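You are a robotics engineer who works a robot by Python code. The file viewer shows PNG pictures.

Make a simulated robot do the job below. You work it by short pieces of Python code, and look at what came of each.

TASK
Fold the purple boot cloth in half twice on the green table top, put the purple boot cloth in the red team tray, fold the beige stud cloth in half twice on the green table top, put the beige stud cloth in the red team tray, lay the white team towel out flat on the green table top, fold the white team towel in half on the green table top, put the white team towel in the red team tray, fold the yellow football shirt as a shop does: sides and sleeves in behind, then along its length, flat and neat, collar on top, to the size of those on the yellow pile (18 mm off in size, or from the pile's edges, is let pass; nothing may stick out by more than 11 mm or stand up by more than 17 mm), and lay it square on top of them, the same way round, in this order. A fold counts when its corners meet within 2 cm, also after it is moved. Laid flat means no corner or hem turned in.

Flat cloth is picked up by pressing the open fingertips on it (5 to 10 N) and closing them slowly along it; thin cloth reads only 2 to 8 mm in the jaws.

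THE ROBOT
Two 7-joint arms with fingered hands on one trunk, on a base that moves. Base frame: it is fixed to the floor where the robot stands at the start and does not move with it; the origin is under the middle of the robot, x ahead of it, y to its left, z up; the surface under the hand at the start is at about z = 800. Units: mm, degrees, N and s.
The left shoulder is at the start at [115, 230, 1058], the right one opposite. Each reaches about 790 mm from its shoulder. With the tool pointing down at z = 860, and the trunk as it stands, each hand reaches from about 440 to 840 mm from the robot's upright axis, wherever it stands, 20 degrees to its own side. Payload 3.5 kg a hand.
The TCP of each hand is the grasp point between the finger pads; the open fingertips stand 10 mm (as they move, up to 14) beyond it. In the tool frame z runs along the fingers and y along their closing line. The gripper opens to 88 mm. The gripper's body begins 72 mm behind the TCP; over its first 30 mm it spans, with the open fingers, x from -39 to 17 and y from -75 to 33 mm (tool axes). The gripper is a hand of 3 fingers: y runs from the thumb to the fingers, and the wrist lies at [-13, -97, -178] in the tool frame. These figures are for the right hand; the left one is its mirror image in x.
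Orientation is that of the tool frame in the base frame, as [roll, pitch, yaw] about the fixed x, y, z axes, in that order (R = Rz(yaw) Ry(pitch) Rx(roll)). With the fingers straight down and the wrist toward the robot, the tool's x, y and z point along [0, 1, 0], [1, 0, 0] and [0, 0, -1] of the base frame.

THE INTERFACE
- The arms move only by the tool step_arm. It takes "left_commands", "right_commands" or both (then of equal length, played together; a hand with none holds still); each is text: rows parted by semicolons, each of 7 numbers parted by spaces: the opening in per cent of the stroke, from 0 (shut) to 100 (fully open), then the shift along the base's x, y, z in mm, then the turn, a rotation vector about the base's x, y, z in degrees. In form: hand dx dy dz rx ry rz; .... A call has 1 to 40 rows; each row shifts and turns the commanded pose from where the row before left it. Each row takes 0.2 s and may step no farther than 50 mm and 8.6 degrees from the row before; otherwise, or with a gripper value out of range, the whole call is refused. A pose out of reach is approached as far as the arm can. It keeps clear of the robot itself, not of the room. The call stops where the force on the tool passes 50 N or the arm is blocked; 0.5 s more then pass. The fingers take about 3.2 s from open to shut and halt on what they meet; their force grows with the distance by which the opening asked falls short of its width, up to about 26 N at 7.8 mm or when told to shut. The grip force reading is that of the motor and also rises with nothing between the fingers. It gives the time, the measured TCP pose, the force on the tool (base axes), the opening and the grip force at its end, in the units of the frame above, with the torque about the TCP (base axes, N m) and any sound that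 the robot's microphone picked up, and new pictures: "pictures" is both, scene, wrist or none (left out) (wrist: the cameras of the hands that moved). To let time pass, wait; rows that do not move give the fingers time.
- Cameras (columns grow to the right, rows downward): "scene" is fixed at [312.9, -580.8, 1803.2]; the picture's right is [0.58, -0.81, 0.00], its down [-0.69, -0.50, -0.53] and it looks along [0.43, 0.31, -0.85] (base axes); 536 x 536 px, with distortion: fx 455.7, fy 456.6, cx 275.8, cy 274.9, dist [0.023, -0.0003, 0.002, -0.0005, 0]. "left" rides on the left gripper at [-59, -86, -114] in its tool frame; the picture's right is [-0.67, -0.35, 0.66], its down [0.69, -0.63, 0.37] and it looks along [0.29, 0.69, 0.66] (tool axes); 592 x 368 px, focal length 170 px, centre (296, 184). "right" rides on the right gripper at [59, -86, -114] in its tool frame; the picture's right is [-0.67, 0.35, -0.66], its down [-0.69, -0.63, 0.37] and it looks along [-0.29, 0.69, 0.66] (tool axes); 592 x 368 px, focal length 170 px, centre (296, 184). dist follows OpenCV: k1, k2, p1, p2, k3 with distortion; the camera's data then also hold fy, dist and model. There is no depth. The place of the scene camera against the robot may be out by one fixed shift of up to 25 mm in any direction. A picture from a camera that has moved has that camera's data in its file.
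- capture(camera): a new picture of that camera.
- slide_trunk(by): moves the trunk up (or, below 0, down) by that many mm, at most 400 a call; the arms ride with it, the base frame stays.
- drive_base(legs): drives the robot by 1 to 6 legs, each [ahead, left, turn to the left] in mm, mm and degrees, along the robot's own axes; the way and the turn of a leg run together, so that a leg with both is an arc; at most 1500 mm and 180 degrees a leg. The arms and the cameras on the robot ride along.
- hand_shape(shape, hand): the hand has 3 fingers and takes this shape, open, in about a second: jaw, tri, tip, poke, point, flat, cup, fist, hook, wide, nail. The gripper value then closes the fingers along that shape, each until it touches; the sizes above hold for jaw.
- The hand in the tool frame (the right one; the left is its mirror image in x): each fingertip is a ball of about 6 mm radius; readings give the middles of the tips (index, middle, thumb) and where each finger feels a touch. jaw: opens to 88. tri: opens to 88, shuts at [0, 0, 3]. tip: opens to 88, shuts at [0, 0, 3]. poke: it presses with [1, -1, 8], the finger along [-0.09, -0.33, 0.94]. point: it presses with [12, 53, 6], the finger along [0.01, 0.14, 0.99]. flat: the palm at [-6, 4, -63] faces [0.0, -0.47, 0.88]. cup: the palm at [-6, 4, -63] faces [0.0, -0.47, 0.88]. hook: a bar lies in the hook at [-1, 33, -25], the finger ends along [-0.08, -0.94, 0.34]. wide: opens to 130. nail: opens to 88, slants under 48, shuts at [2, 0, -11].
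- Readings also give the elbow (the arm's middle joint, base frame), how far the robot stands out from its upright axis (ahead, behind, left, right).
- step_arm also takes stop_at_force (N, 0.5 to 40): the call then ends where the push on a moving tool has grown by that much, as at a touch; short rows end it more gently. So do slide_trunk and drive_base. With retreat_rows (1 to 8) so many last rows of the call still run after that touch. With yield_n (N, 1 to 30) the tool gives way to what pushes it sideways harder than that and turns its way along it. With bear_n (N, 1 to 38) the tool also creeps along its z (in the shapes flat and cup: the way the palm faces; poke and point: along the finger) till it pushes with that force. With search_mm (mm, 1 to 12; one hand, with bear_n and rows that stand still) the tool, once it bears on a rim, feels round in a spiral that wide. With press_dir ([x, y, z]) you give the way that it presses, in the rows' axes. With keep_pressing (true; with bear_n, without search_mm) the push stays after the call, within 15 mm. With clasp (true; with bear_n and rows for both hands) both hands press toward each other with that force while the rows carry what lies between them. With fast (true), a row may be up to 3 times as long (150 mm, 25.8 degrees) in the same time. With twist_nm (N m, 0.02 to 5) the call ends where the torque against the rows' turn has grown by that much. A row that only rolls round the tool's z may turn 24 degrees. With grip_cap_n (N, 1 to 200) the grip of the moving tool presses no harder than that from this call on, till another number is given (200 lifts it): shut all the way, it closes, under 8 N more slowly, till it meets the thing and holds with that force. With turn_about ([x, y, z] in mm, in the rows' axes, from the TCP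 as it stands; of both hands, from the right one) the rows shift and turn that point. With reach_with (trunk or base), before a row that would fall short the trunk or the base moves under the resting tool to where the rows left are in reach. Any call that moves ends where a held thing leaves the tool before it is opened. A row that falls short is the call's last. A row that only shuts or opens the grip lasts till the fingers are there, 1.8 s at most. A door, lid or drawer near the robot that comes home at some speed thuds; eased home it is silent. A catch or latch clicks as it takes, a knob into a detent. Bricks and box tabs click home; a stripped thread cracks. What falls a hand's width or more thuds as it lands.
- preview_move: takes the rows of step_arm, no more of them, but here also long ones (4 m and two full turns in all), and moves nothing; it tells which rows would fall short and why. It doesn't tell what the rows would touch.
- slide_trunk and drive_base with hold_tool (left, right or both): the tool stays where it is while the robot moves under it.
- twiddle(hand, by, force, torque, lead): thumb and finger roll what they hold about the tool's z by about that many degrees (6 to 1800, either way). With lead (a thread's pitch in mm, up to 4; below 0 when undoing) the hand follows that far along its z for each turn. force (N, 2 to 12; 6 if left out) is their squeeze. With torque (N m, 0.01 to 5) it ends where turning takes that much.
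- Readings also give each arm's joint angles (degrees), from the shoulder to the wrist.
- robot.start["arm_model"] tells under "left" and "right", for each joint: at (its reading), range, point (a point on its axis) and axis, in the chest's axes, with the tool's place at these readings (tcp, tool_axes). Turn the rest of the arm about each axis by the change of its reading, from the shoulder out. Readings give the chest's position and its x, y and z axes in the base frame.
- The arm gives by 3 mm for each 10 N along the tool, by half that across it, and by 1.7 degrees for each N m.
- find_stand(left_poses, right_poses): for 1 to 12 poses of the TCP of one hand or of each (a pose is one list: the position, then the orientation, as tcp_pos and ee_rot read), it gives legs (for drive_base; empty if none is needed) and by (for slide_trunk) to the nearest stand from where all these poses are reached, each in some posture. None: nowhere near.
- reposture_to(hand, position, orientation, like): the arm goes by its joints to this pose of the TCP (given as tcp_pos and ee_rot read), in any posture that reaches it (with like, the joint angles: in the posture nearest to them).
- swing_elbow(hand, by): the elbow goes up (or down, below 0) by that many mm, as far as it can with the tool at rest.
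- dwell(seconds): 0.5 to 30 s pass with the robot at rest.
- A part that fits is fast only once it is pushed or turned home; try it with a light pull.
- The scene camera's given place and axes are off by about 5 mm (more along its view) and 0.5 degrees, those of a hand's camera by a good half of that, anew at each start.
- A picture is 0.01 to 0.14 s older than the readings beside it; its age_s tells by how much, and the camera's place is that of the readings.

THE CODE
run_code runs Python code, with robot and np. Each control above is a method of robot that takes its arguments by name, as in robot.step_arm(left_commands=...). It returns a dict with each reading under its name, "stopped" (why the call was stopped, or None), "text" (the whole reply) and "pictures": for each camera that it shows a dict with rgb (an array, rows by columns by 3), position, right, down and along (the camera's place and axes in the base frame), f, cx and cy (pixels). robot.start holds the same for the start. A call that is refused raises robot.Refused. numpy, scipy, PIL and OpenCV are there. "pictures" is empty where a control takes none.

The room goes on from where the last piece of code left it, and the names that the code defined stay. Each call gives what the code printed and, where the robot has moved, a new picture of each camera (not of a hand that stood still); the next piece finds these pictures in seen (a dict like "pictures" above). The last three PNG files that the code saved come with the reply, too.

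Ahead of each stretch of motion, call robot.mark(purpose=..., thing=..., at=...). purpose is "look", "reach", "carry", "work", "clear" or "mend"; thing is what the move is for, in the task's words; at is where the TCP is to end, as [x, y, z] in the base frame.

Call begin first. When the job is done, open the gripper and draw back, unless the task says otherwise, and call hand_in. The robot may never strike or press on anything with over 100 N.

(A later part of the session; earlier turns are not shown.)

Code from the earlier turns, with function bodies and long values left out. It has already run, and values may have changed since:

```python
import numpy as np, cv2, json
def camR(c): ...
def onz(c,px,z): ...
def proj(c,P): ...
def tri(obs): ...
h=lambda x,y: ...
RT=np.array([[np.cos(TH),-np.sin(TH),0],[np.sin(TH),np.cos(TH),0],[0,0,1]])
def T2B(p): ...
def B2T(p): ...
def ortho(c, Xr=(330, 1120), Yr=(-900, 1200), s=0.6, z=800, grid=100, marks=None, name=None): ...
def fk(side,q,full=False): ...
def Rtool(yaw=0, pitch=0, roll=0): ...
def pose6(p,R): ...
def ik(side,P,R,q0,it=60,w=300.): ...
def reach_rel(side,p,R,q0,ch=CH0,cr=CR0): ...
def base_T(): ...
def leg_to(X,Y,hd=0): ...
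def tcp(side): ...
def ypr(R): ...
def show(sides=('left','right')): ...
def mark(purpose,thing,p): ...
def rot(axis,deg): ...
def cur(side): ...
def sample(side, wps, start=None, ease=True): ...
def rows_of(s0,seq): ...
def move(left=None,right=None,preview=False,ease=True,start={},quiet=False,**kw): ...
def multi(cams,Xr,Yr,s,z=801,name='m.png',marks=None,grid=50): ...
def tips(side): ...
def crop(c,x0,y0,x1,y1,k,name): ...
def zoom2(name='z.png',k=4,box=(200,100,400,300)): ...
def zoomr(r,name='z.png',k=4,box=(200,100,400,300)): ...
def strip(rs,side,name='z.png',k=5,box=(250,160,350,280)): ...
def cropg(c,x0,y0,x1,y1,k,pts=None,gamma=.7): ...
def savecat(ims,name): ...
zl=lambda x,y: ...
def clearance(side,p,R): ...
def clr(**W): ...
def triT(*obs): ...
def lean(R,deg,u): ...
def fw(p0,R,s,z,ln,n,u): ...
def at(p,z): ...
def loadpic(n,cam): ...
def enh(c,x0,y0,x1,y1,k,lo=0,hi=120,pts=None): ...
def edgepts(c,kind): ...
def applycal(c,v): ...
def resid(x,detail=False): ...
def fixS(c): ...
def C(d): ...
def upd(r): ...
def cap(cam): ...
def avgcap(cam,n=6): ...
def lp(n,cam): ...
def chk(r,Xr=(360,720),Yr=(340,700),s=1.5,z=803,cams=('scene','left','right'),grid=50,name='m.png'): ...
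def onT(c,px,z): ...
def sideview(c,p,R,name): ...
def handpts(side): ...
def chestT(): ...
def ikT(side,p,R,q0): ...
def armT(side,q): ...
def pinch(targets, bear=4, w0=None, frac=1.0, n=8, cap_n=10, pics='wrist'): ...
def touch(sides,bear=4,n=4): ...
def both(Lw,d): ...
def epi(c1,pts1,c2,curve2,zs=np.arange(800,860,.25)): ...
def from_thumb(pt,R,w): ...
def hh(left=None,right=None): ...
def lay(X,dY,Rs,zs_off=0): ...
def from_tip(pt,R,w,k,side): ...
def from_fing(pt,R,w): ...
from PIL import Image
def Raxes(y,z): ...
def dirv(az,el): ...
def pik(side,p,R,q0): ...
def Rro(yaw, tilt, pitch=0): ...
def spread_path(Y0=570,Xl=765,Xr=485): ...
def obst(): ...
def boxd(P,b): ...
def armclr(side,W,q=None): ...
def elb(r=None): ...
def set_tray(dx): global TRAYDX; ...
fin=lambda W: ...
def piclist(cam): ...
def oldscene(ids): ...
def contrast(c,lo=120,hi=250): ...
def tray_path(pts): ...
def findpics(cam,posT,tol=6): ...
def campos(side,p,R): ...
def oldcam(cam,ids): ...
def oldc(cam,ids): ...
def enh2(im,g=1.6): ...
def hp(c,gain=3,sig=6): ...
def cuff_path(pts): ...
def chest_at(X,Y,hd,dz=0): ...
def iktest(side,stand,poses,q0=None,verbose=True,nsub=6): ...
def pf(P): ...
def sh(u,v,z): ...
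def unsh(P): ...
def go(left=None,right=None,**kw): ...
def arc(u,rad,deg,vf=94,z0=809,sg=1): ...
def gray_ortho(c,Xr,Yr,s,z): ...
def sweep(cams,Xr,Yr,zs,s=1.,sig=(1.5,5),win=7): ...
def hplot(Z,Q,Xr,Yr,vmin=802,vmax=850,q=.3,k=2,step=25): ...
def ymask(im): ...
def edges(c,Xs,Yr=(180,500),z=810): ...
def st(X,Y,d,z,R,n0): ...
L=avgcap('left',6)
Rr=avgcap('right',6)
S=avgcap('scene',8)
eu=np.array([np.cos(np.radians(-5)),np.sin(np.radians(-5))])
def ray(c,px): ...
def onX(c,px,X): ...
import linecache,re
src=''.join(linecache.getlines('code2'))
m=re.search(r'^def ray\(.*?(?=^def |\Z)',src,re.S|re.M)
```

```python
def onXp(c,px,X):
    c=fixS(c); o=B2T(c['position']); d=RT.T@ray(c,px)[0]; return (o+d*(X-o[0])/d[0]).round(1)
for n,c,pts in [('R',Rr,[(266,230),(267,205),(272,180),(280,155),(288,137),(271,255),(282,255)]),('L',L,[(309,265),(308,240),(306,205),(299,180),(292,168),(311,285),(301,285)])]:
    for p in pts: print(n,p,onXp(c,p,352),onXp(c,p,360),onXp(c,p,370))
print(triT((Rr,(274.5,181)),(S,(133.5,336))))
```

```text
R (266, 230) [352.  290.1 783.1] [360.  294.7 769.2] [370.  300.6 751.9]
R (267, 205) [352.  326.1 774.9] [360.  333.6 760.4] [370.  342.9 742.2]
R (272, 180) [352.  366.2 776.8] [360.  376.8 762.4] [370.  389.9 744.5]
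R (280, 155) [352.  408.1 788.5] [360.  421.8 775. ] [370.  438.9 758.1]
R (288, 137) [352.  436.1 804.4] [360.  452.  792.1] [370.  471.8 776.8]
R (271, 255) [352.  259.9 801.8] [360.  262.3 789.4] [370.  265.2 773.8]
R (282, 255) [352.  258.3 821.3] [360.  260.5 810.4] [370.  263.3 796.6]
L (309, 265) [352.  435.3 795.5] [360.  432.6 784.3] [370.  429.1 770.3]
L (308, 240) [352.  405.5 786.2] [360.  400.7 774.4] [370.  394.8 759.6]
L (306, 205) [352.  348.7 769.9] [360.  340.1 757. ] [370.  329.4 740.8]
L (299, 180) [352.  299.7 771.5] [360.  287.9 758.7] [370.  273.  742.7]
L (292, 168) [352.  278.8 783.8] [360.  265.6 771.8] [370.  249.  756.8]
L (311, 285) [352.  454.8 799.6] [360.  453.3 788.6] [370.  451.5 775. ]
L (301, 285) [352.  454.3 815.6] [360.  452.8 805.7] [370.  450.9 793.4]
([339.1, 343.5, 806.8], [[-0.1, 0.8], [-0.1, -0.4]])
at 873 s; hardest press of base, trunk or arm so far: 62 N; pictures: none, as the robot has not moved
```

```python
mark('reach','yellow football shirt',(372,288,815))
r=robot.drive_base(legs=[leg_to(-160,366,-4)]); upd(r); show()
RL,RR_=Rtool(-16,48),Rtool(8,48)
pL=from_thumb((322,441,780),RL,56); pR=from_thumb((318,284,772),RR_,60); print(pL,pR)
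WL=[(12,pL,RL,56)]; WR=[(12,pR,RR_,60)]
hh(WL,WR)
r=go(left=WL,right=WR)
L=avgcap('left',6); Rr=avgcap('right',6); S=avgcap('scene',6)
print(tips('left').round(1),tips('right').round(1))
Image.fromarray(np.concatenate([cv2.resize(L['rgb'],None,fx=1.8,fy=1.8),cv2.resize(Rr['rgb'],None,fx=1.8,fy=1.8)],0)).save('b2.png')
```

```text
t 874.5 stopped None base [-160.6  361.7   -3.8] chest z 1131.2
  left [244.3 412.7 850.2] ypr [-75.9  -0.2   0.1] w 15.2 gf 0.1 F [ 1.1 -0.7  2.4] q [48, 51, -47, 124, 86, -76, 20]
  right [265.7 291.2 850.1] ypr [68.2 -0.   0.1] w 14.4 gf 0.1 F [-0.9 -0.3  1.6] q [64, 51, -63, 116, 85, -62, 20]
[341.8689285  435.30267643 807.14048976] [339.79371698 287.06290718 800.62677941]
hand-hand (44.1, 0)
left forearm clr (170, 'table', 10) elbow [-104.  619.  824.] ikerr 0.1
right forearm clr (178, 'table', 9) elbow [-90.  85. 827.] ikerr 0.3
left clearance (43.4, 'table5')
right clearance (38.8, 'table5')
left 12 rows, max step [13.5  6.3]
right 12 rows, max step [11.   6.3]
t 877.4 stopped None base [-160.3  361.6   -3.8] chest z 1131.6
  left [342.4 435.3 807.2] ypr [-15.8  48.1  -0.1] w 55.0 gf 0.1 F [ 0.2 -0.3  1.7] q [0, 5, -19, 112, -19, -21, 31]
  right [340.1 286.4 799.6] ypr [ 7.7 48.1  0.1] w 58.9 gf 0.1 F [-2.  -0.7  1.6] q [10, 11, -36, 106, -46, -38, 73]
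  >> ["left joints allow a turn about the tool's z of: [150.0, -10.0]", "right joints allow a turn about the tool's z of: [20.0, -150.0]", 'hardest press of base, trunk or arm so far: 62 N', 'stops so far: 1']
   elbows [[-107.0, 616.0, 825.0], [-87.0, 79.0, 828.0]]
[[365.1 422.  830.3]
 [369.4 437.7 830.3]
 [323.  441.3 780.1]] [[365.5 294.7 822.7]
 [367.7 280.8 824.3]
 [316.8 283.4 770.8]]
at 877 s; hardest press of base, trunk or arm so far: 62 N; pictures: scene, right, left, b2.png
```

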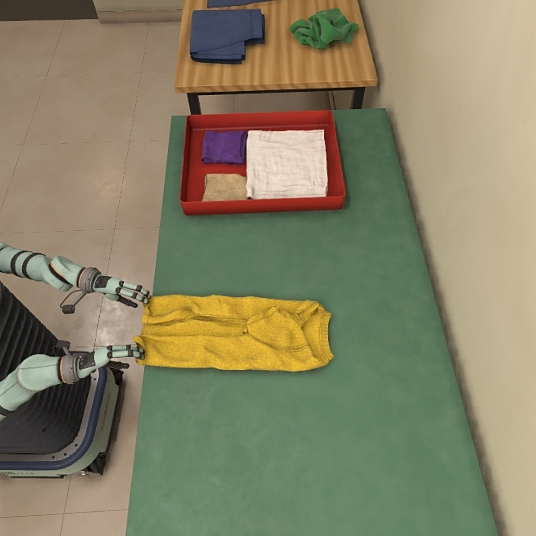

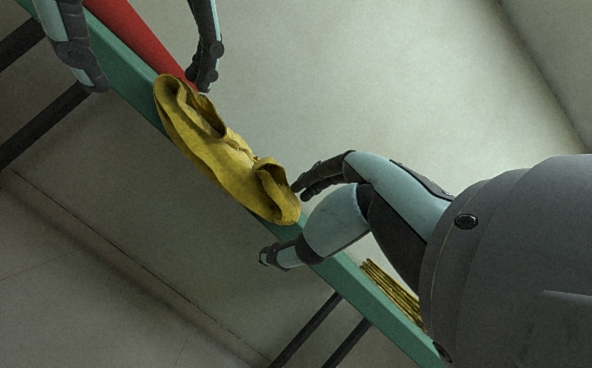

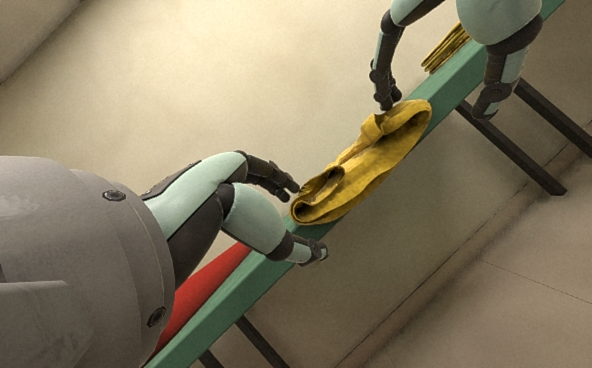

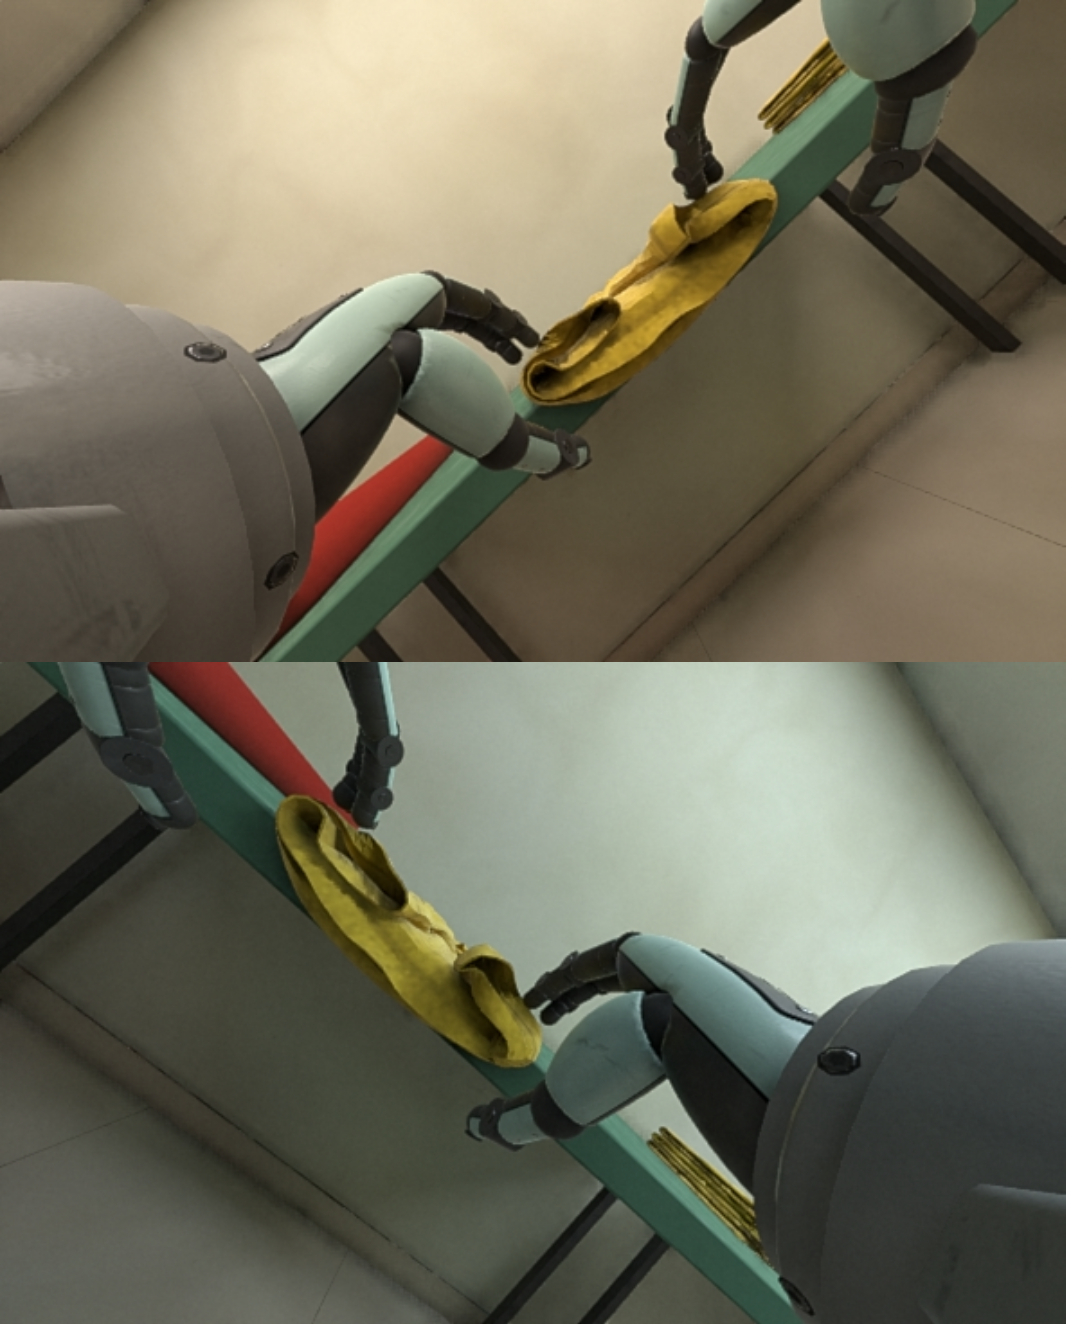

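```python
show()
```

```text
t 877.4 stopped None base [-160.3  361.6   -3.8] chest z 1131.6
  left [342.4 435.3 807.2] ypr [-15.8  48.1  -0.1] w 55.0 gf 0.1 F [ 0.2 -0.3  1.7] q [0, 5, -19, 112, -19, -21, 31]
  right [340.1 286.4 799.6] ypr [ 7.7 48.1  0.1] w 58.9 gf 0.1 F [-2.  -0.7  1.6] q [10, 11, -36, 106, -46, -38, 73]
at 877 s; hardest press of base, trunk or arm so far: 62 N; pictures: none, as the robot has not moved
```

```python
cs=avgcap('scene',3); cl=avgcap('left',3); cr=avgcap('right',3)
from PIL import Image
Image.fromarray(cs['rgb'].astype(np.uint8)).resize((1072,1072),Image.LANCZOS).save('a.png')
Image.fromarray(cl['rgb'].astype(np.uint8)).resize((1184,736),Image.LANCZOS).save('b2.png')
Image.fromarray(cr['rgb'].astype(np.uint8)).resize((1184,736),Image.LANCZOS).save('c2.png')
print(tips('left').round(1),tips('right').round(1))
```

```text
[[365.1 422.  830.3]
 [369.4 437.7 830.3]
 [323.  441.3 780.1]] [[365.5 294.7 822.7]
 [367.7 280.8 824.3]
 [316.8 283.4 770.8]]
at 877 s; hardest press of base, trunk or arm so far: 62 N; pictures: a.png, b2.png, c2.png
```

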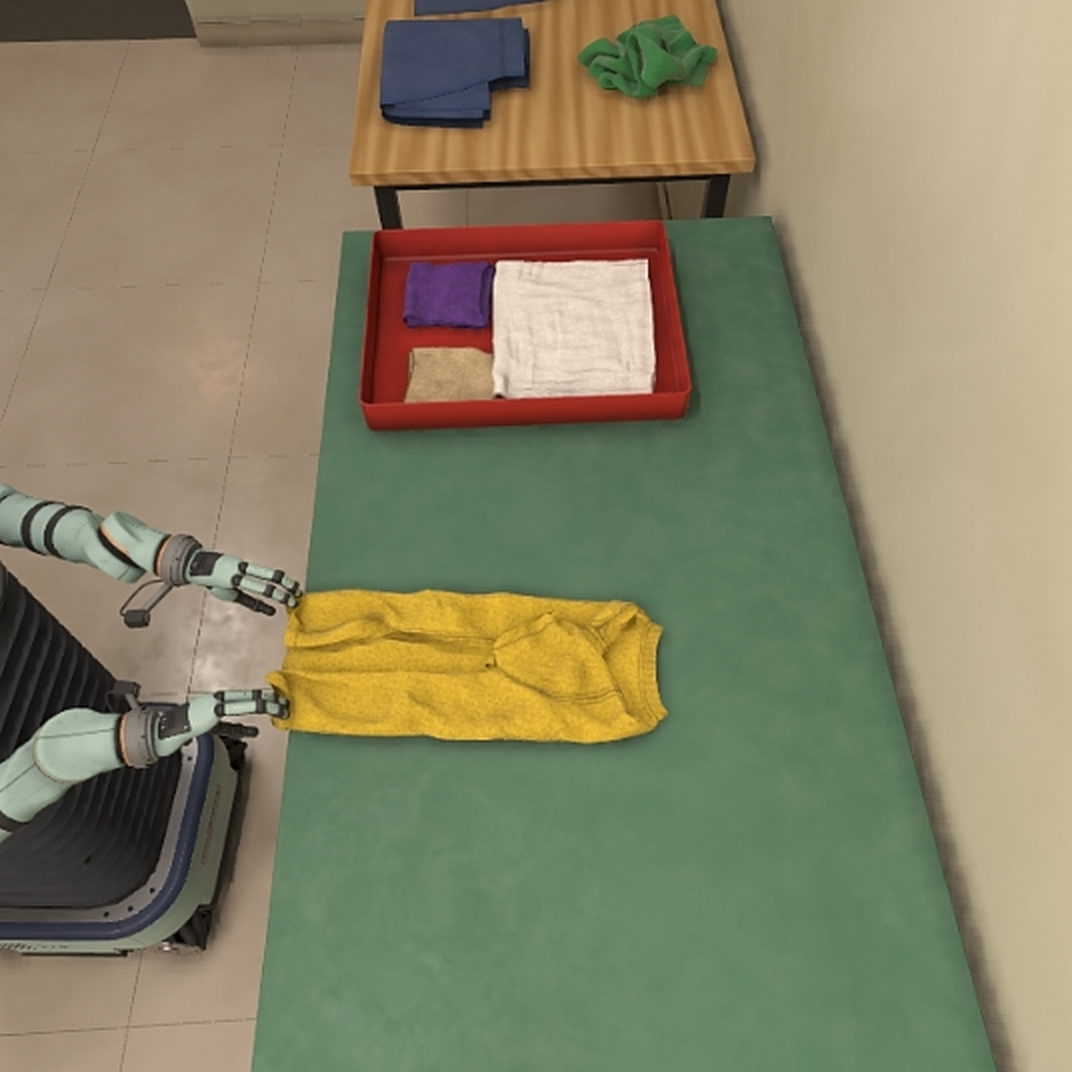

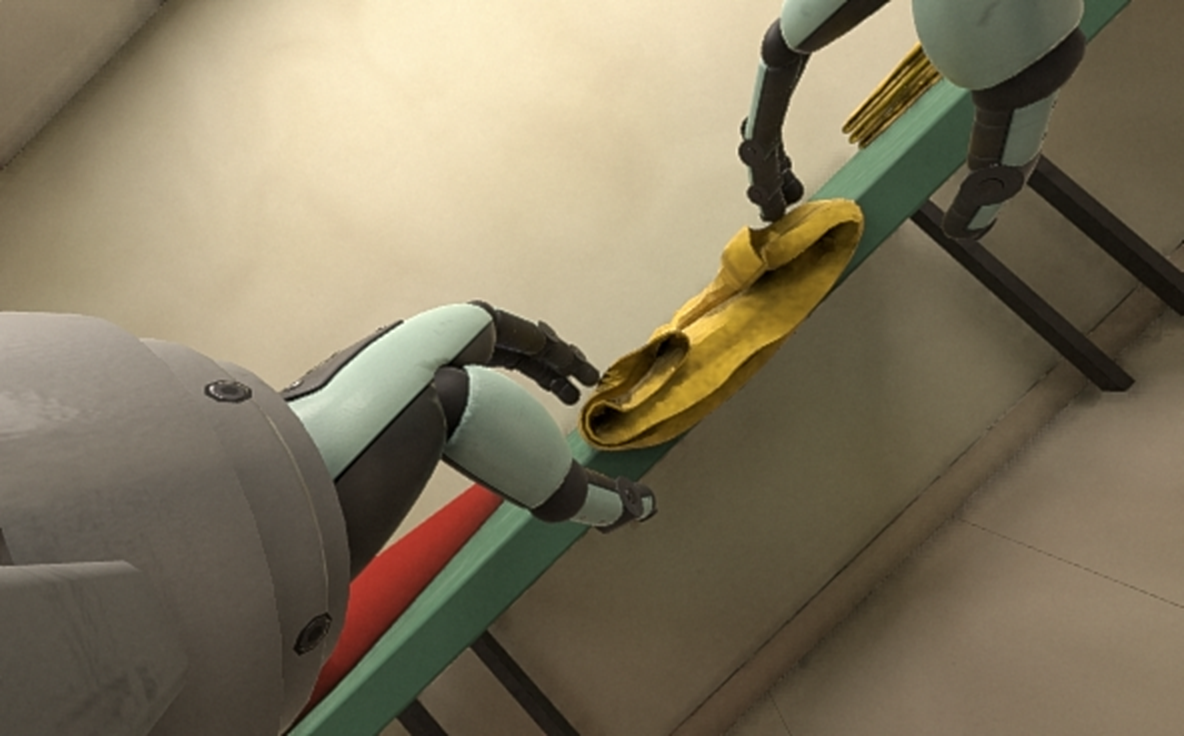

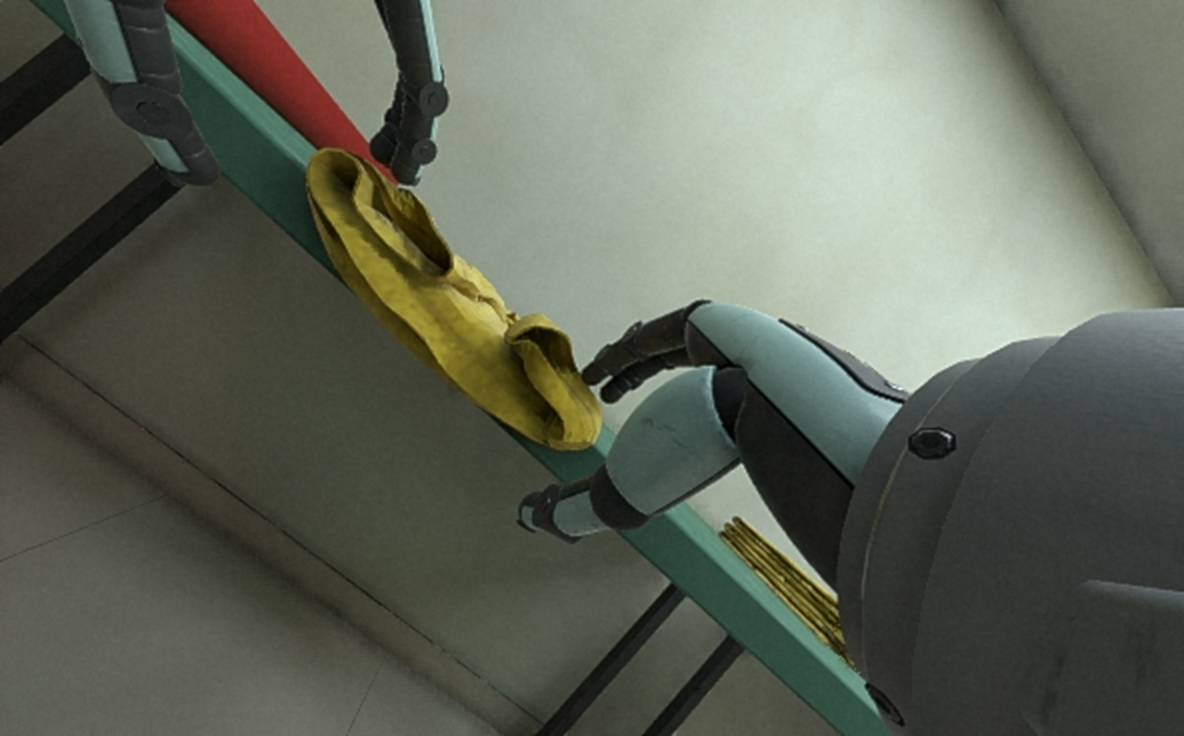

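```python
ptsL=[(357,431,780),(357,431,790),(360,431,808),(371,430,812),(369,431,801.5),(369,431,774)]
ptsR=[(357,288,771),(354,288,790),(360,288,808),(371,287,812),(369,288,801.5),(369,288,774)]
a=cropg(cl,260,80,470,280,5,ptsL+ptsR); b=cropg(cr,130,60,340,280,5,ptsL+ptsR)
Image.fromarray(a).save('a.png');Image.fromarray(b).save('b2.png')
for c in (cl,cr): print(B2T(np.array(c['position'])).round())
```

```text
[190. 418. 817.]
[194. 323. 813.]
at 877 s; hardest press of base, trunk or arm so far: 62 N; pictures: a.png, b2.png
```

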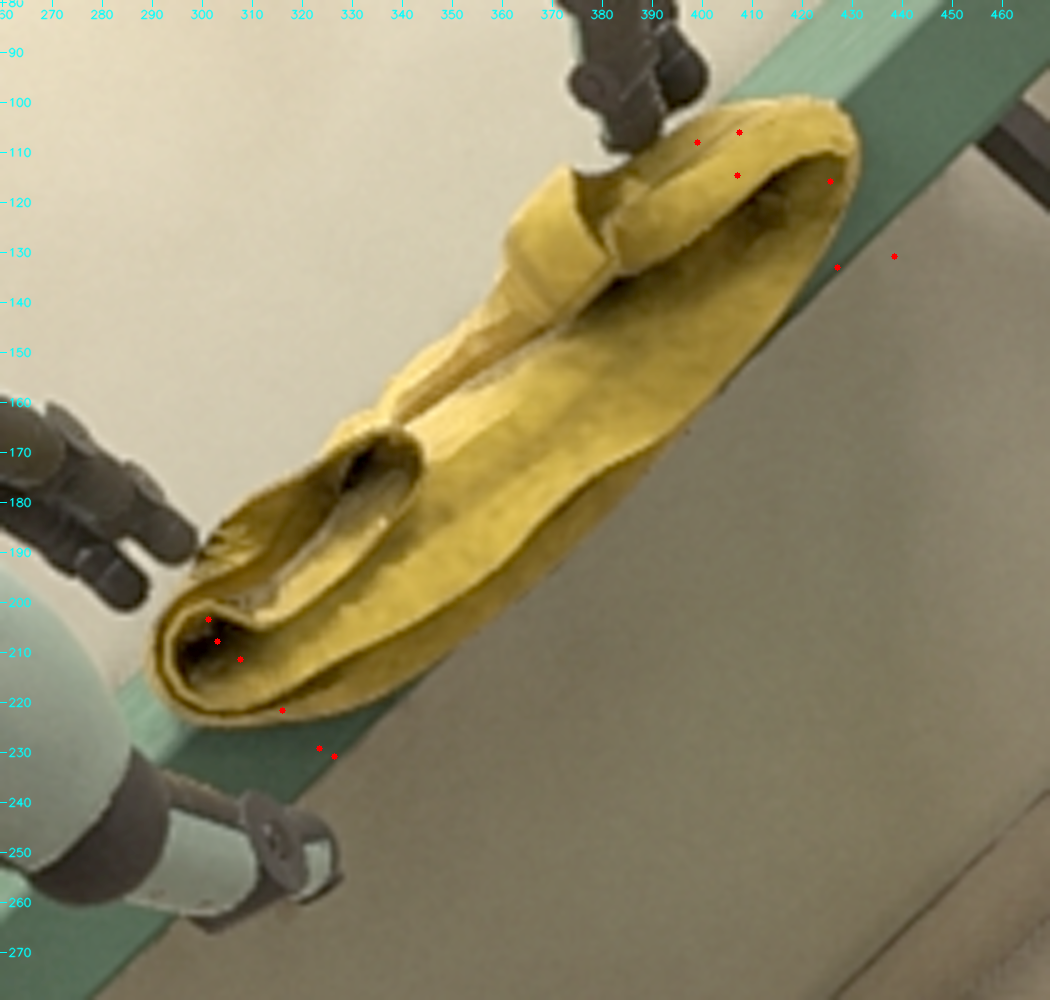

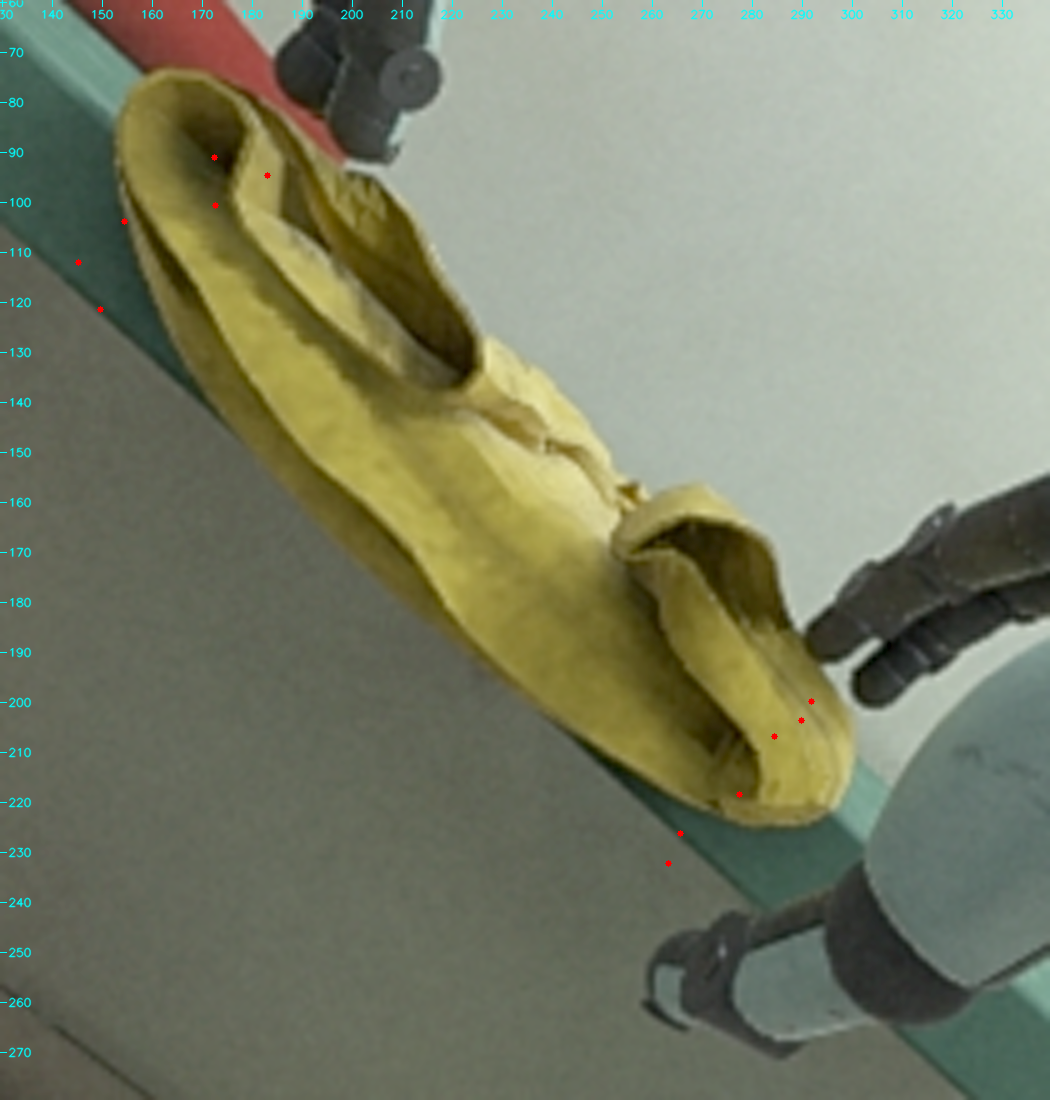

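```python
RL=Rtool(-16,49); RR=Rtool(8,49)
def thumbW(seq,R):
    W=[];wprev=None
    for n,pt,w0,w1,*r in seq:
        RR_=r[0] if r else R
        W.append((n,from_thumb(pt,RR_,w1),RR_,(w0,w1)))
    return W
WL=thumbW([(4,(335,438,772),55,72),(4,(358.5,431,773),72,72),(3,(355,431,784),72,66),(3,(352,431,794),66,56)],RL)
WR=thumbW([(4,(332,285,761),59,80),(4,(358.5,289,762),80,80),(3,(354,289,777),80,70),(3,(350.5,289,791),70,56)],RR)
hh(WL,WR)
for s,W in (('left',WL),('right',WR)):
    print(armclr(s,W))
    for P,R,g in sample(s,W)[1]:
        print(s,(P+R@np.array([0,-(g/2+6),2.8])).round(1),(P+R@np.array([0,(g/2+6.3),3.2])).round(1),round(g,1))
move(left=WL,right=WR,preview=True)
```

```text
hand-hand (27.8, 7)
((132, 'table', 7), array([-74., 610., 823.]), array([  6.,   4., -18., 108., -18., -23.,  31.]), 0.1)
left [323.4 440.7 778.5] [369.4 427.7 831.6] 59.2
left [326.4 440.1 776.2] [375.  426.2 832.8] 63.5
left [330.8 439.  774. ] [381.8 424.5 833.9] 67.8
left [335. 438. 772.] [388.5 422.7 835.4] 72.0
left [341.5 436.2 772.1] [394.9 420.8 835.4] 72.0
left [349.2 433.8 772.3] [402.7 418.5 835.6] 72.0
left [355.8 431.8 772.6] [409.2 416.5 835.9] 72.0
left [358.5 431.  773. ] [412.  415.7 836.4] 72.0
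left [358.2 430.9 775.7] [410.4 415.9 837.5] 70.0
left [356.6 430.9 780. ] [407.5 416.3 840.4] 68.0
left [355. 431. 784.] [404.7 416.8 842.8] 66.0
left [353.6 431.  787.9] [401.2 417.4 844.3] 62.7
left [352.1 431.1 791.7] [397.6 418.1 845.5] 59.3
left [352. 431. 794.] [395.4 418.6 845.3] 56.0
((134, 'table', 7), array([-55.,  83., 832.]), array([ 16.,  11., -34., 102., -41., -38.,  71.]), 0.3)
right [319.1 283.5 768.9] [369.8 290.4 825.9] 64.2
right [322.5 283.9 766.2] [376.4 291.3 827.2] 69.5
right [327.3 284.4 763.4] [384.4 292.4 828.6] 74.8
right [332. 285. 761.] [392.3 293.5 830.4] 80.0
right [339.3 286.1 761.1] [399.6 294.5 830.5] 80.0
right [348.1 287.4 761.3] [408.3 295.9 830.7] 80.0
right [355.4 288.5 761.6] [415.7 297.  831. ] 80.0
right [358.5 289.  762. ] [418.8 297.5 831.4] 80.0
right [358.2 289.1 765.7] [416.3 297.2 832.5] 76.7
right [356.1 289.  771.5] [412.  296.9 835.9] 73.3
right [354. 289. 777.] [407.8 296.6 838.9] 70.0
right [352.3 289.  782.5] [403.  296.1 840.8] 65.3
right [350.5 288.9 787.7] [398.2 295.6 842.5] 60.7
right [350.5 289.  791. ] [395.2 295.3 842.3] 56.0
left 14 rows, max step [8.1 0.2]
right 14 rows, max step [8.9 0.2]
every row is in reach
left fingertips at the last pose, as now bent (base frame): [[568.0, -51.0, 845.0], [582.0, -45.0, 845.0], [556.0, -7.0, 794.0]]
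right fingertips at the last pose, as now bent (base frame): [[482.0, -122.0, 843.0], [472.0, -132.0, 844.0], [443.0, -93.0, 790.0]]
at 877 s; hardest press of base, trunk or arm so far: 62 N; pictures: scene
```

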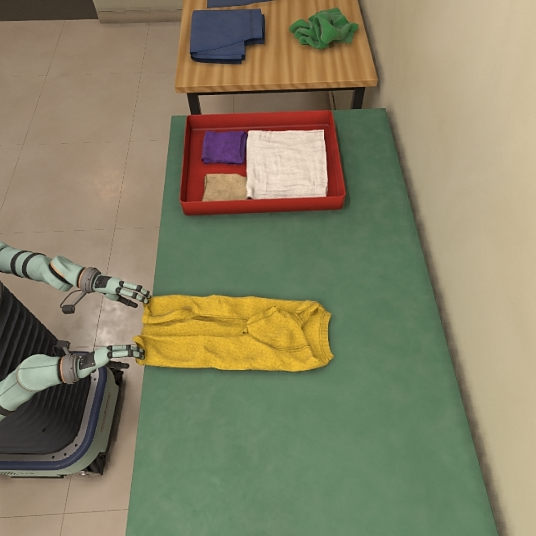

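```python
mark('reach','yellow football shirt',WL[-1][1])
r=go(left=WL,right=WR)
cl=avgcap('left',3); cr=avgcap('right',3)
a=cropg(cl,260,80,470,280,5); b=cropg(cr,130,60,340,280,5)
Image.fromarray(a).save('a.png');Image.fromarray(b).save('b2.png')
print(tips('left').round(1),tips('right').round(1))
```

```text
left forearm clr (132, 'table', 7) elbow [-74. 610. 823.] ikerr 0.1
right forearm clr (134, 'table', 7) elbow [-55.  83. 832.] ikerr 0.3
left clearance (25.6, 'table4')
right clearance (22.9, 'table4')
left 14 rows, max step [8.1 0.2]
right 14 rows, max step [8.9 0.2]
t 880.7 stopped None base [-160.3  361.6   -3.8] chest z 1131.5
  left [371.4 425.8 821.8] ypr [-16.1  49.    0.3] w 56.9 gf 0.2 F [-0.   2.1  0.3] q [5, 4, -18, 110, -18, -24, 31]
  right [370.7 292.7 819.6] ypr [ 8.4 49.1 -0.3] w 60.5 gf 5.4 F [-0.5  0.5  0.1] q [18, 14, -38, 104, -40, -42, 76]
  >> ["left joints allow a turn about the tool's z of: [150.0, -10.0]", "right joints allow a turn about the tool's z of: [30.0, -150.0]", 'hardest press of base, trunk or arm so far: 62 N', 'stops so far: 1']
   elbows [[-76.0, 609.0, 824.0], [-43.0, 68.0, 836.0]]
[[392.9 413.8 845.5]
 [398.  428.2 845.3]
 [352.5 431.8 794.4]] [[399.7 301.7 848.1]
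 [396.8 287.  843.3]
 [350.9 289.  791.7]]
at 881 s; hardest press of base, trunk or arm so far: 62 N; pictures: scene, right, left, a.png, b2.png
```

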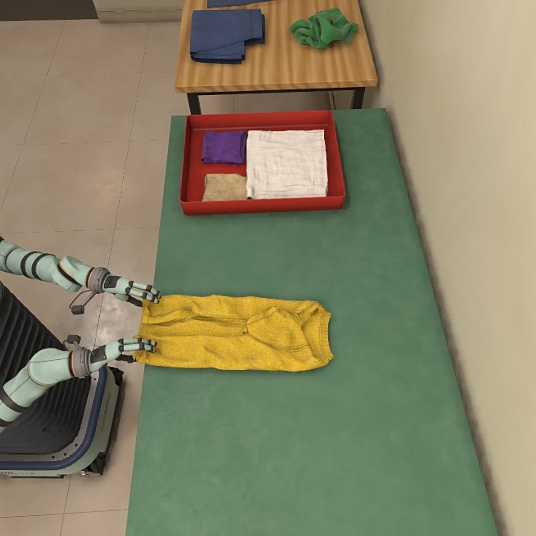

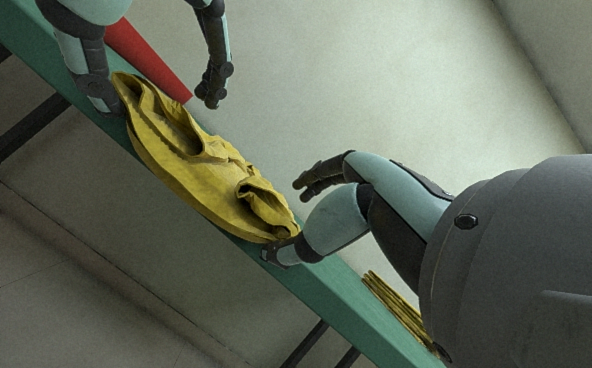

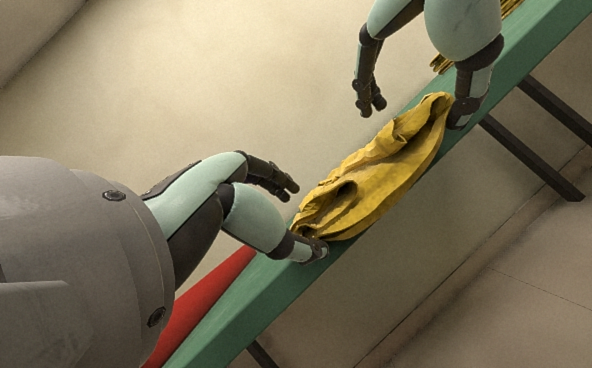

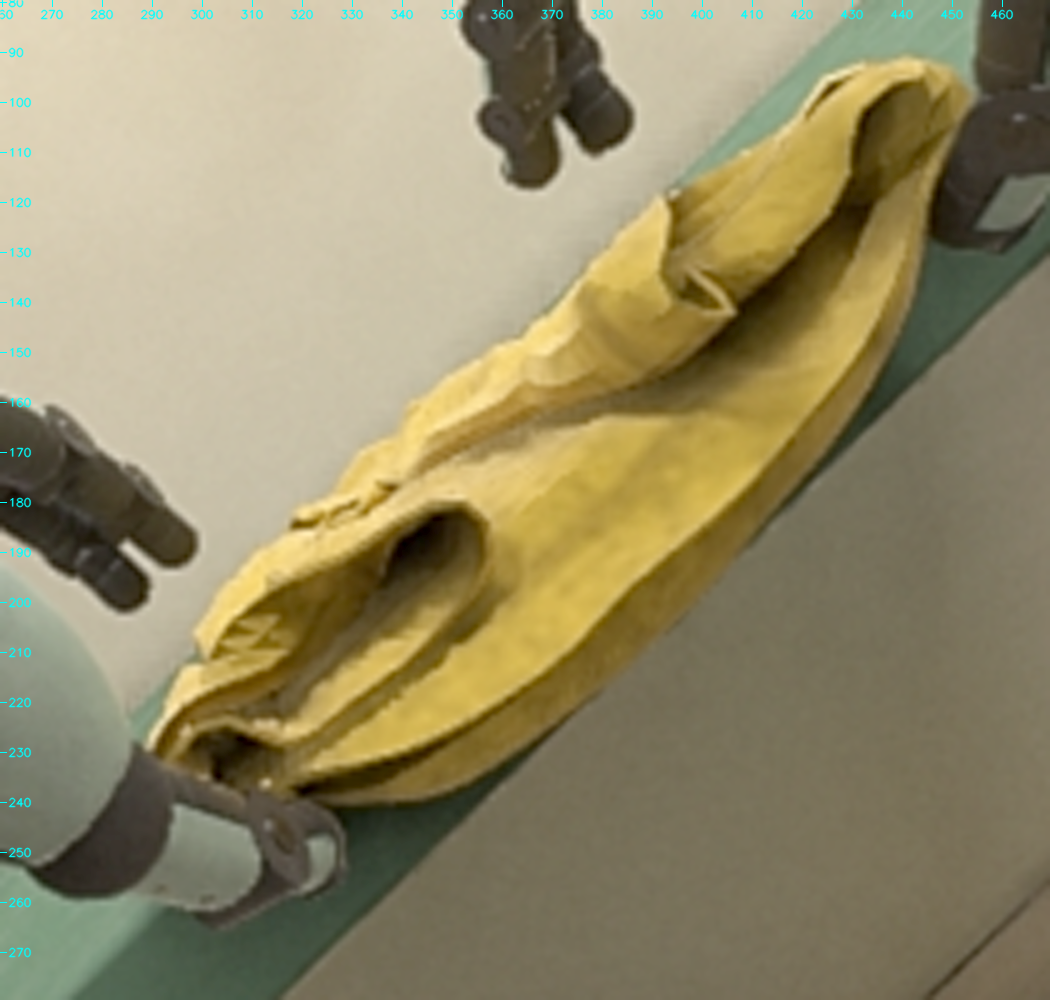

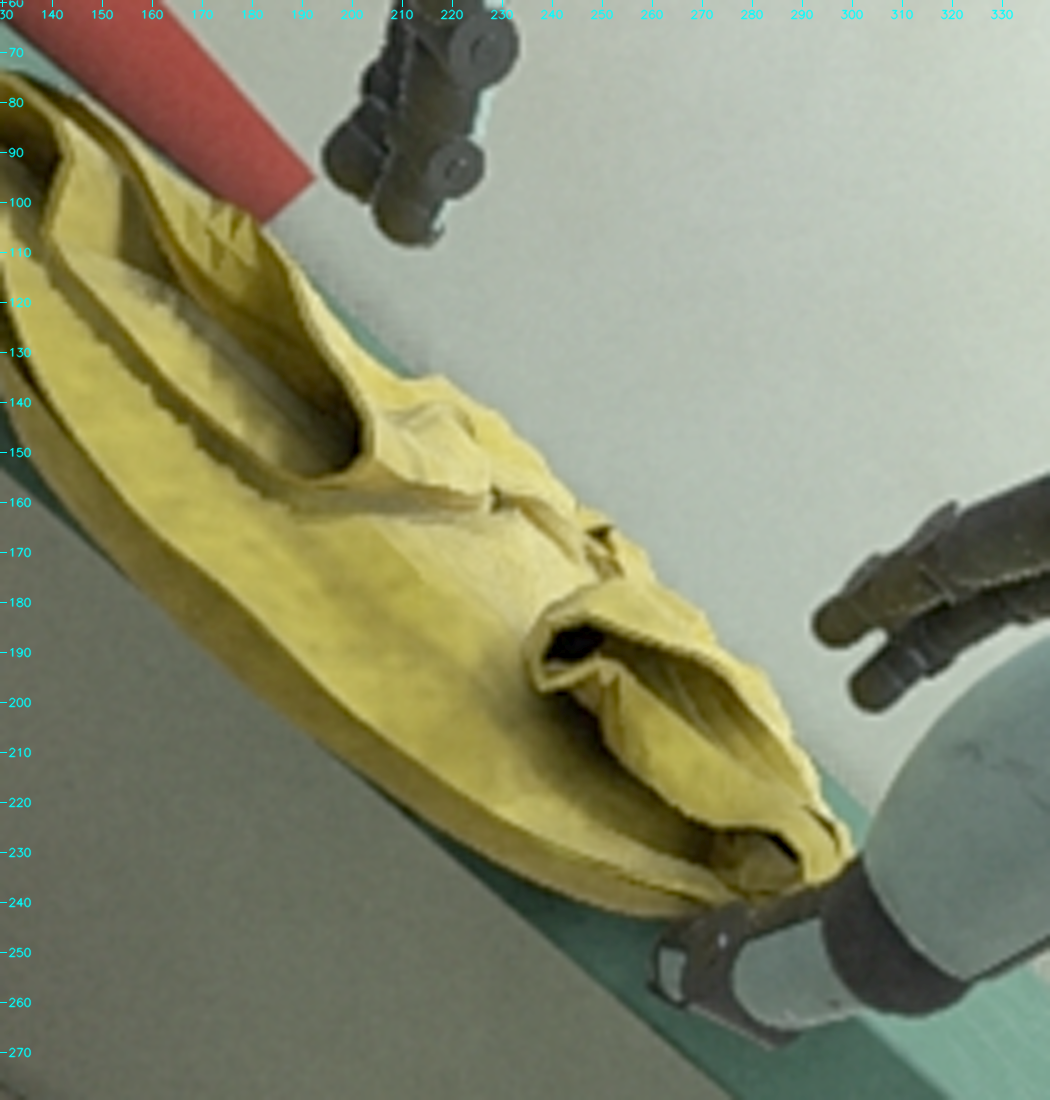

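```python
tl,tr=tips('left')[2],tips('right')[2]
a=cropg(cl,400,70,500,170,10,[tr]); b=cropg(cr,235,195,335,295,10,[tr])
savecat([a,b],'a.png')
a=cropg(cl,265,195,365,295,10,[tl]); b=cropg(cr,70,50,170,150,10,[tl])
savecat([a,b],'b2.png')
print(triT((cl,(451,103)),(cr,(281,239))), triT((cl,(463,104)),(cr,(275,248))))
r=robot.capture(camera='scene'); print(r['right_grip_width'] if 'right_grip_width' in r else r.keys())
```

```text
([344.2, 290.3, 805.2], [[-1.1, -0.6], [-0.8, 0.9]]) ([338.5, 290.9, 799.8], [[-0.4, -0.2], [-0.3, 0.3]])
dict_keys(['stopped', 'text', 'taken', 'pictures'])
at 881 s; hardest press of base, trunk or arm so far: 62 N; pictures: none, as the robot has not moved
```

View a.png

```text
The path a.png is not an absolute path, it should start with `/`. Maybe you meant /a.png?
```

```python
a=cropg(cl,400,70,500,170,7,[tr]); b=cropg(cr,235,195,335,295,7,[tr])
c_=cropg(cl,265,195,365,295,7,[tl]); d_=cropg(cr,70,50,170,150,7,[tl])
Image.fromarray(np.concatenate([np.concatenate([a,b],1),np.concatenate([c_,d_],1)],0)).save('c2.png')
import os; print(os.getcwd())
```

```text
/workdir/runs/start0
at 881 s; hardest press of base, trunk or arm so far: 62 N; pictures: c2.png
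```

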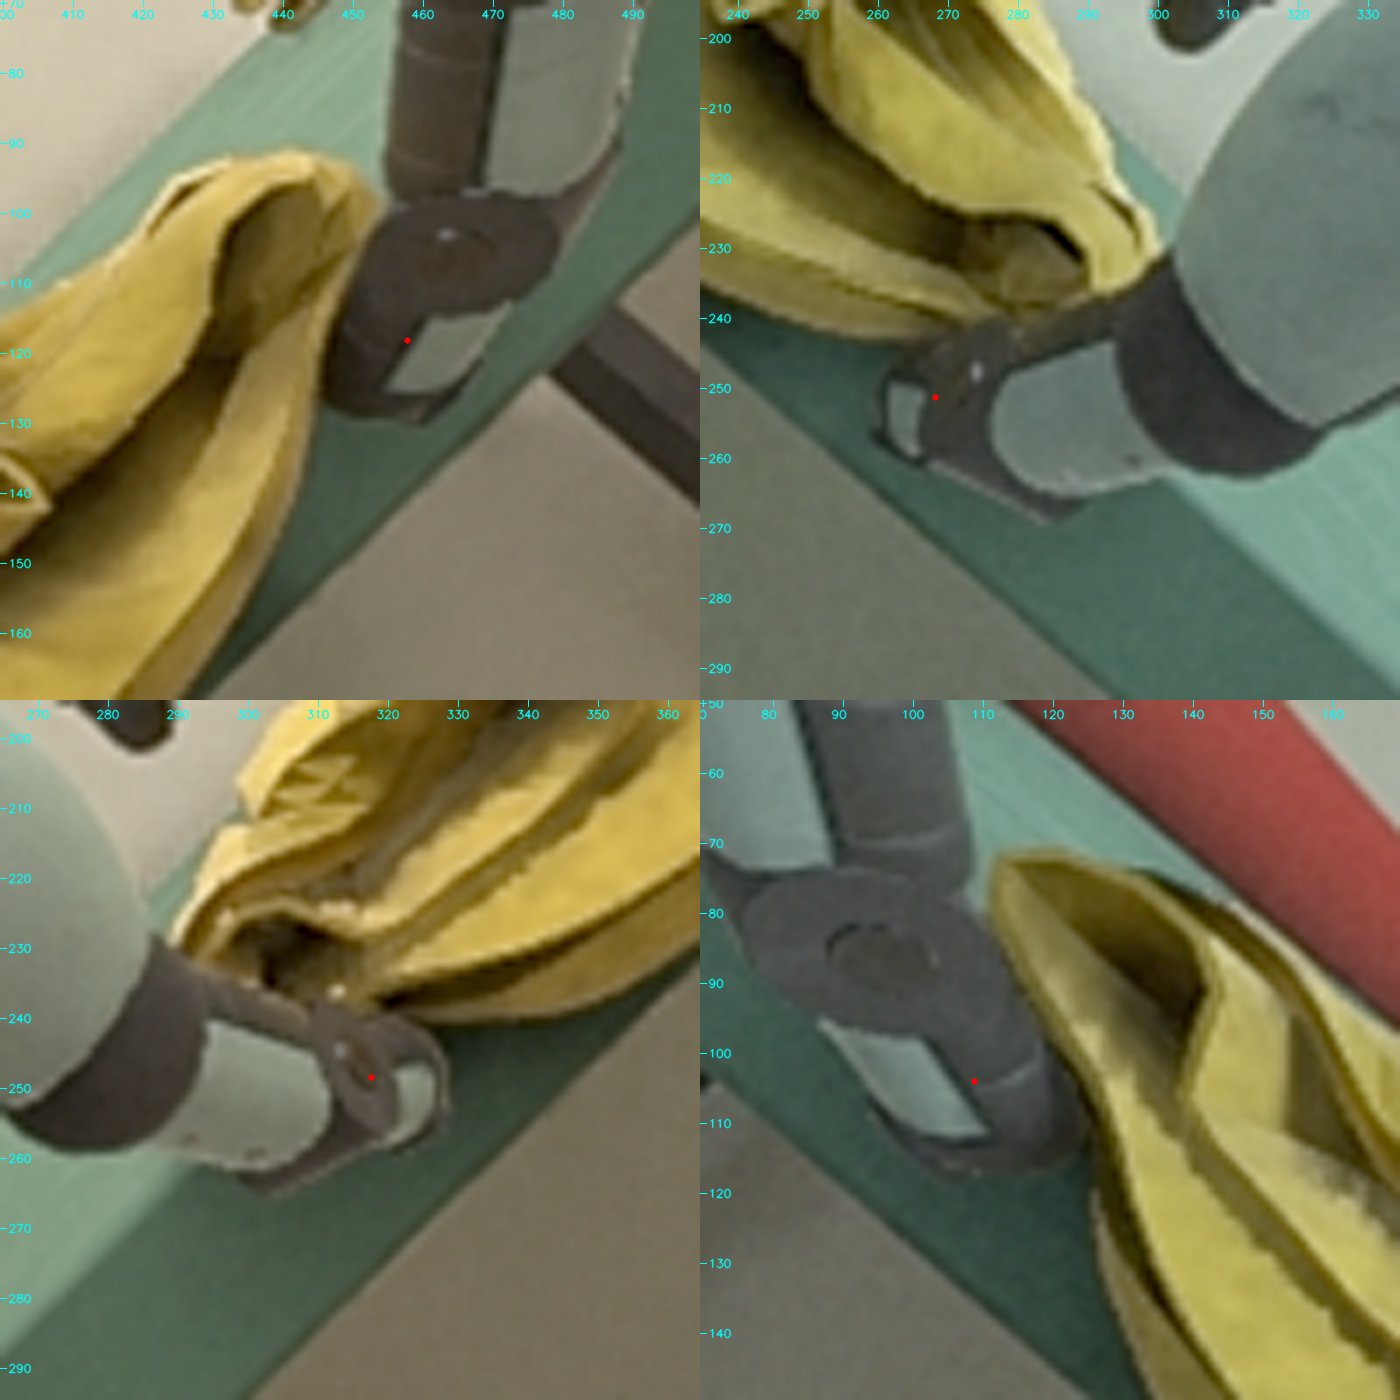

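```python
def thumbW2(seq,yaw):
    return [(n,from_thumb(pt,Rtool(yaw,pit),w1 if wt is None else wt),Rtool(yaw,pit),(w0,w1)) for n,pt,pit,w0,w1,wt in seq]
WL=thumbW2([(4,(353.5,431,799),46,56,35,None),(3,(358,431,805),45,35,19,None),(3,(365,430.5,811),45,19,4,7),(3,(365.5,430.5,811.5),45,0,0,7)],-16)
WR=thumbW2([(4,(352.5,289,798),46,56,35,None),(3,(357.5,289,805),45,35,19,None),(3,(365,289,811),45,19,4,7),(3,(365.5,289,811.5),45,0,0,7)],8)
r=go(left=WL,right=WR,grip_cap_n=14)
cl=avgcap('left',3); cr=avgcap('right',3)
a=cropg(cl,260,70,500,280,4); b=cropg(cr,80,60,340,280,4)
Image.fromarray(a).save('a.png');Image.fromarray(b).save('b2.png')
print(tips('left').round(1),tips('right').round(1))
print(r['text'])
```

```text
left forearm clr (149, 'table', 0) elbow [-67. 620. 824.] ikerr 0.9
right forearm clr (156, 'table', 0) elbow [-36.  64. 839.] ikerr 0.7
left clearance (42.1, 'table4')
right clearance (43.2, 'table4')
left 13 rows, max step [2.  0.8]
right 13 rows, max step [1.8 0.8]
t 884.0 stopped None base [-160.3  361.6   -3.8] chest z 1131.5
  left [369.4 428.9 819.6] ypr [-16.   44.9  -0.1] w 6.6 gf 14.2 F [-0.8  0.3  1.3] q [7, 6, -19, 111, -12, -31, 32]
  right [369.9 289.2 819.9] ypr [ 7.7 44.9  0.1] w 2.7 gf 14.3 F [-2.2 -0.5  0.6] q [19, 14, -37, 106, -30, -47, 70]
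  >> ["left joints allow a turn about the tool's z of: [140.0, -10.0]", "right joints allow a turn about the tool's z of: [30.0, -150.0]", 'hardest press of base, trunk or arm so far: 62 N', 'stops so far: 1']
   elbows [[-69.0, 621.0, 825.0], [-37.0, 64.0, 838.0]]
[[374.4 421.2 822.7]
 [378.4 436.7 823.2]
 [364.1 428.1 813.6]] [[376.3 292.4 821.4]
 [377.5 281.7 822.2]
 [363.6 288.1 811.9]]
clock: 884.0
left_tcp_pos: [565.6, -22.1, 819.6]
left_ee_rot: [135.1, 0.1, 22.4]
left_force: [-0.2, 0.8, 1.3]
left_ft_torque: [-0.15, -0.02, -0.23]
left_grip_width: 6.6
left_finger_force: 14.2
left_shape: jaw
left_fingertips: [[-6.0, 7.1, 2.7], [10.0, 7.2, 2.0], [-2.2, -7.7, 0.8]]
left_joint angles: [6.6, 6.3, -19.4, 111.4, -11.5, -31.1, 31.5]
left_elbow: [443.0, 440.0, 825.0]
right_tcp_pos: [456.6, -109.4, 819.9]
right_ee_rot: [135.1, -0.1, 46.3]
right_force: [-1.8, 1.4, 0.6]
right_ft_torque: [-0.2, -0.01, 0.25]
right_grip_width: 2.7
right_finger_force: 14.3
right_shape: jaw
right_fingertips: [[2.3, 5.9, 3.8], [-8.5, 6.3, 3.0], [-0.3, -10.1, 1.2]]
right_joint angles: [19.3, 14.5, -37.4, 105.7, -29.8, -47.4, 70.5]
right_elbow: [27.0, 69.0, 838.0]
left joints allow a turn about the tool's z of: [140.0, -10.0]
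right joints allow a turn about the tool's z of: [30.0, -150.0]
trunk travel left (down, up): [-209.0, 246.0]
robot x, y, heading: [183.2, 350.6, -55.3]
stands out: [550.0, 250.0, 320.0, 360.0]
chest position: [198.0, 333.6, 1131.5]
chest axes: [[0.5617, -0.8115, -0.1611], [0.8223, 0.5691, 0.0], [0.0917, -0.1324, 0.9869]]
hardest press of base, trunk or arm so far: 62 N
stops so far: 1
at 884 s; hardest press of base, trunk or arm so far: 62 N; pictures: scene, right, left, a.png, b2.png
```

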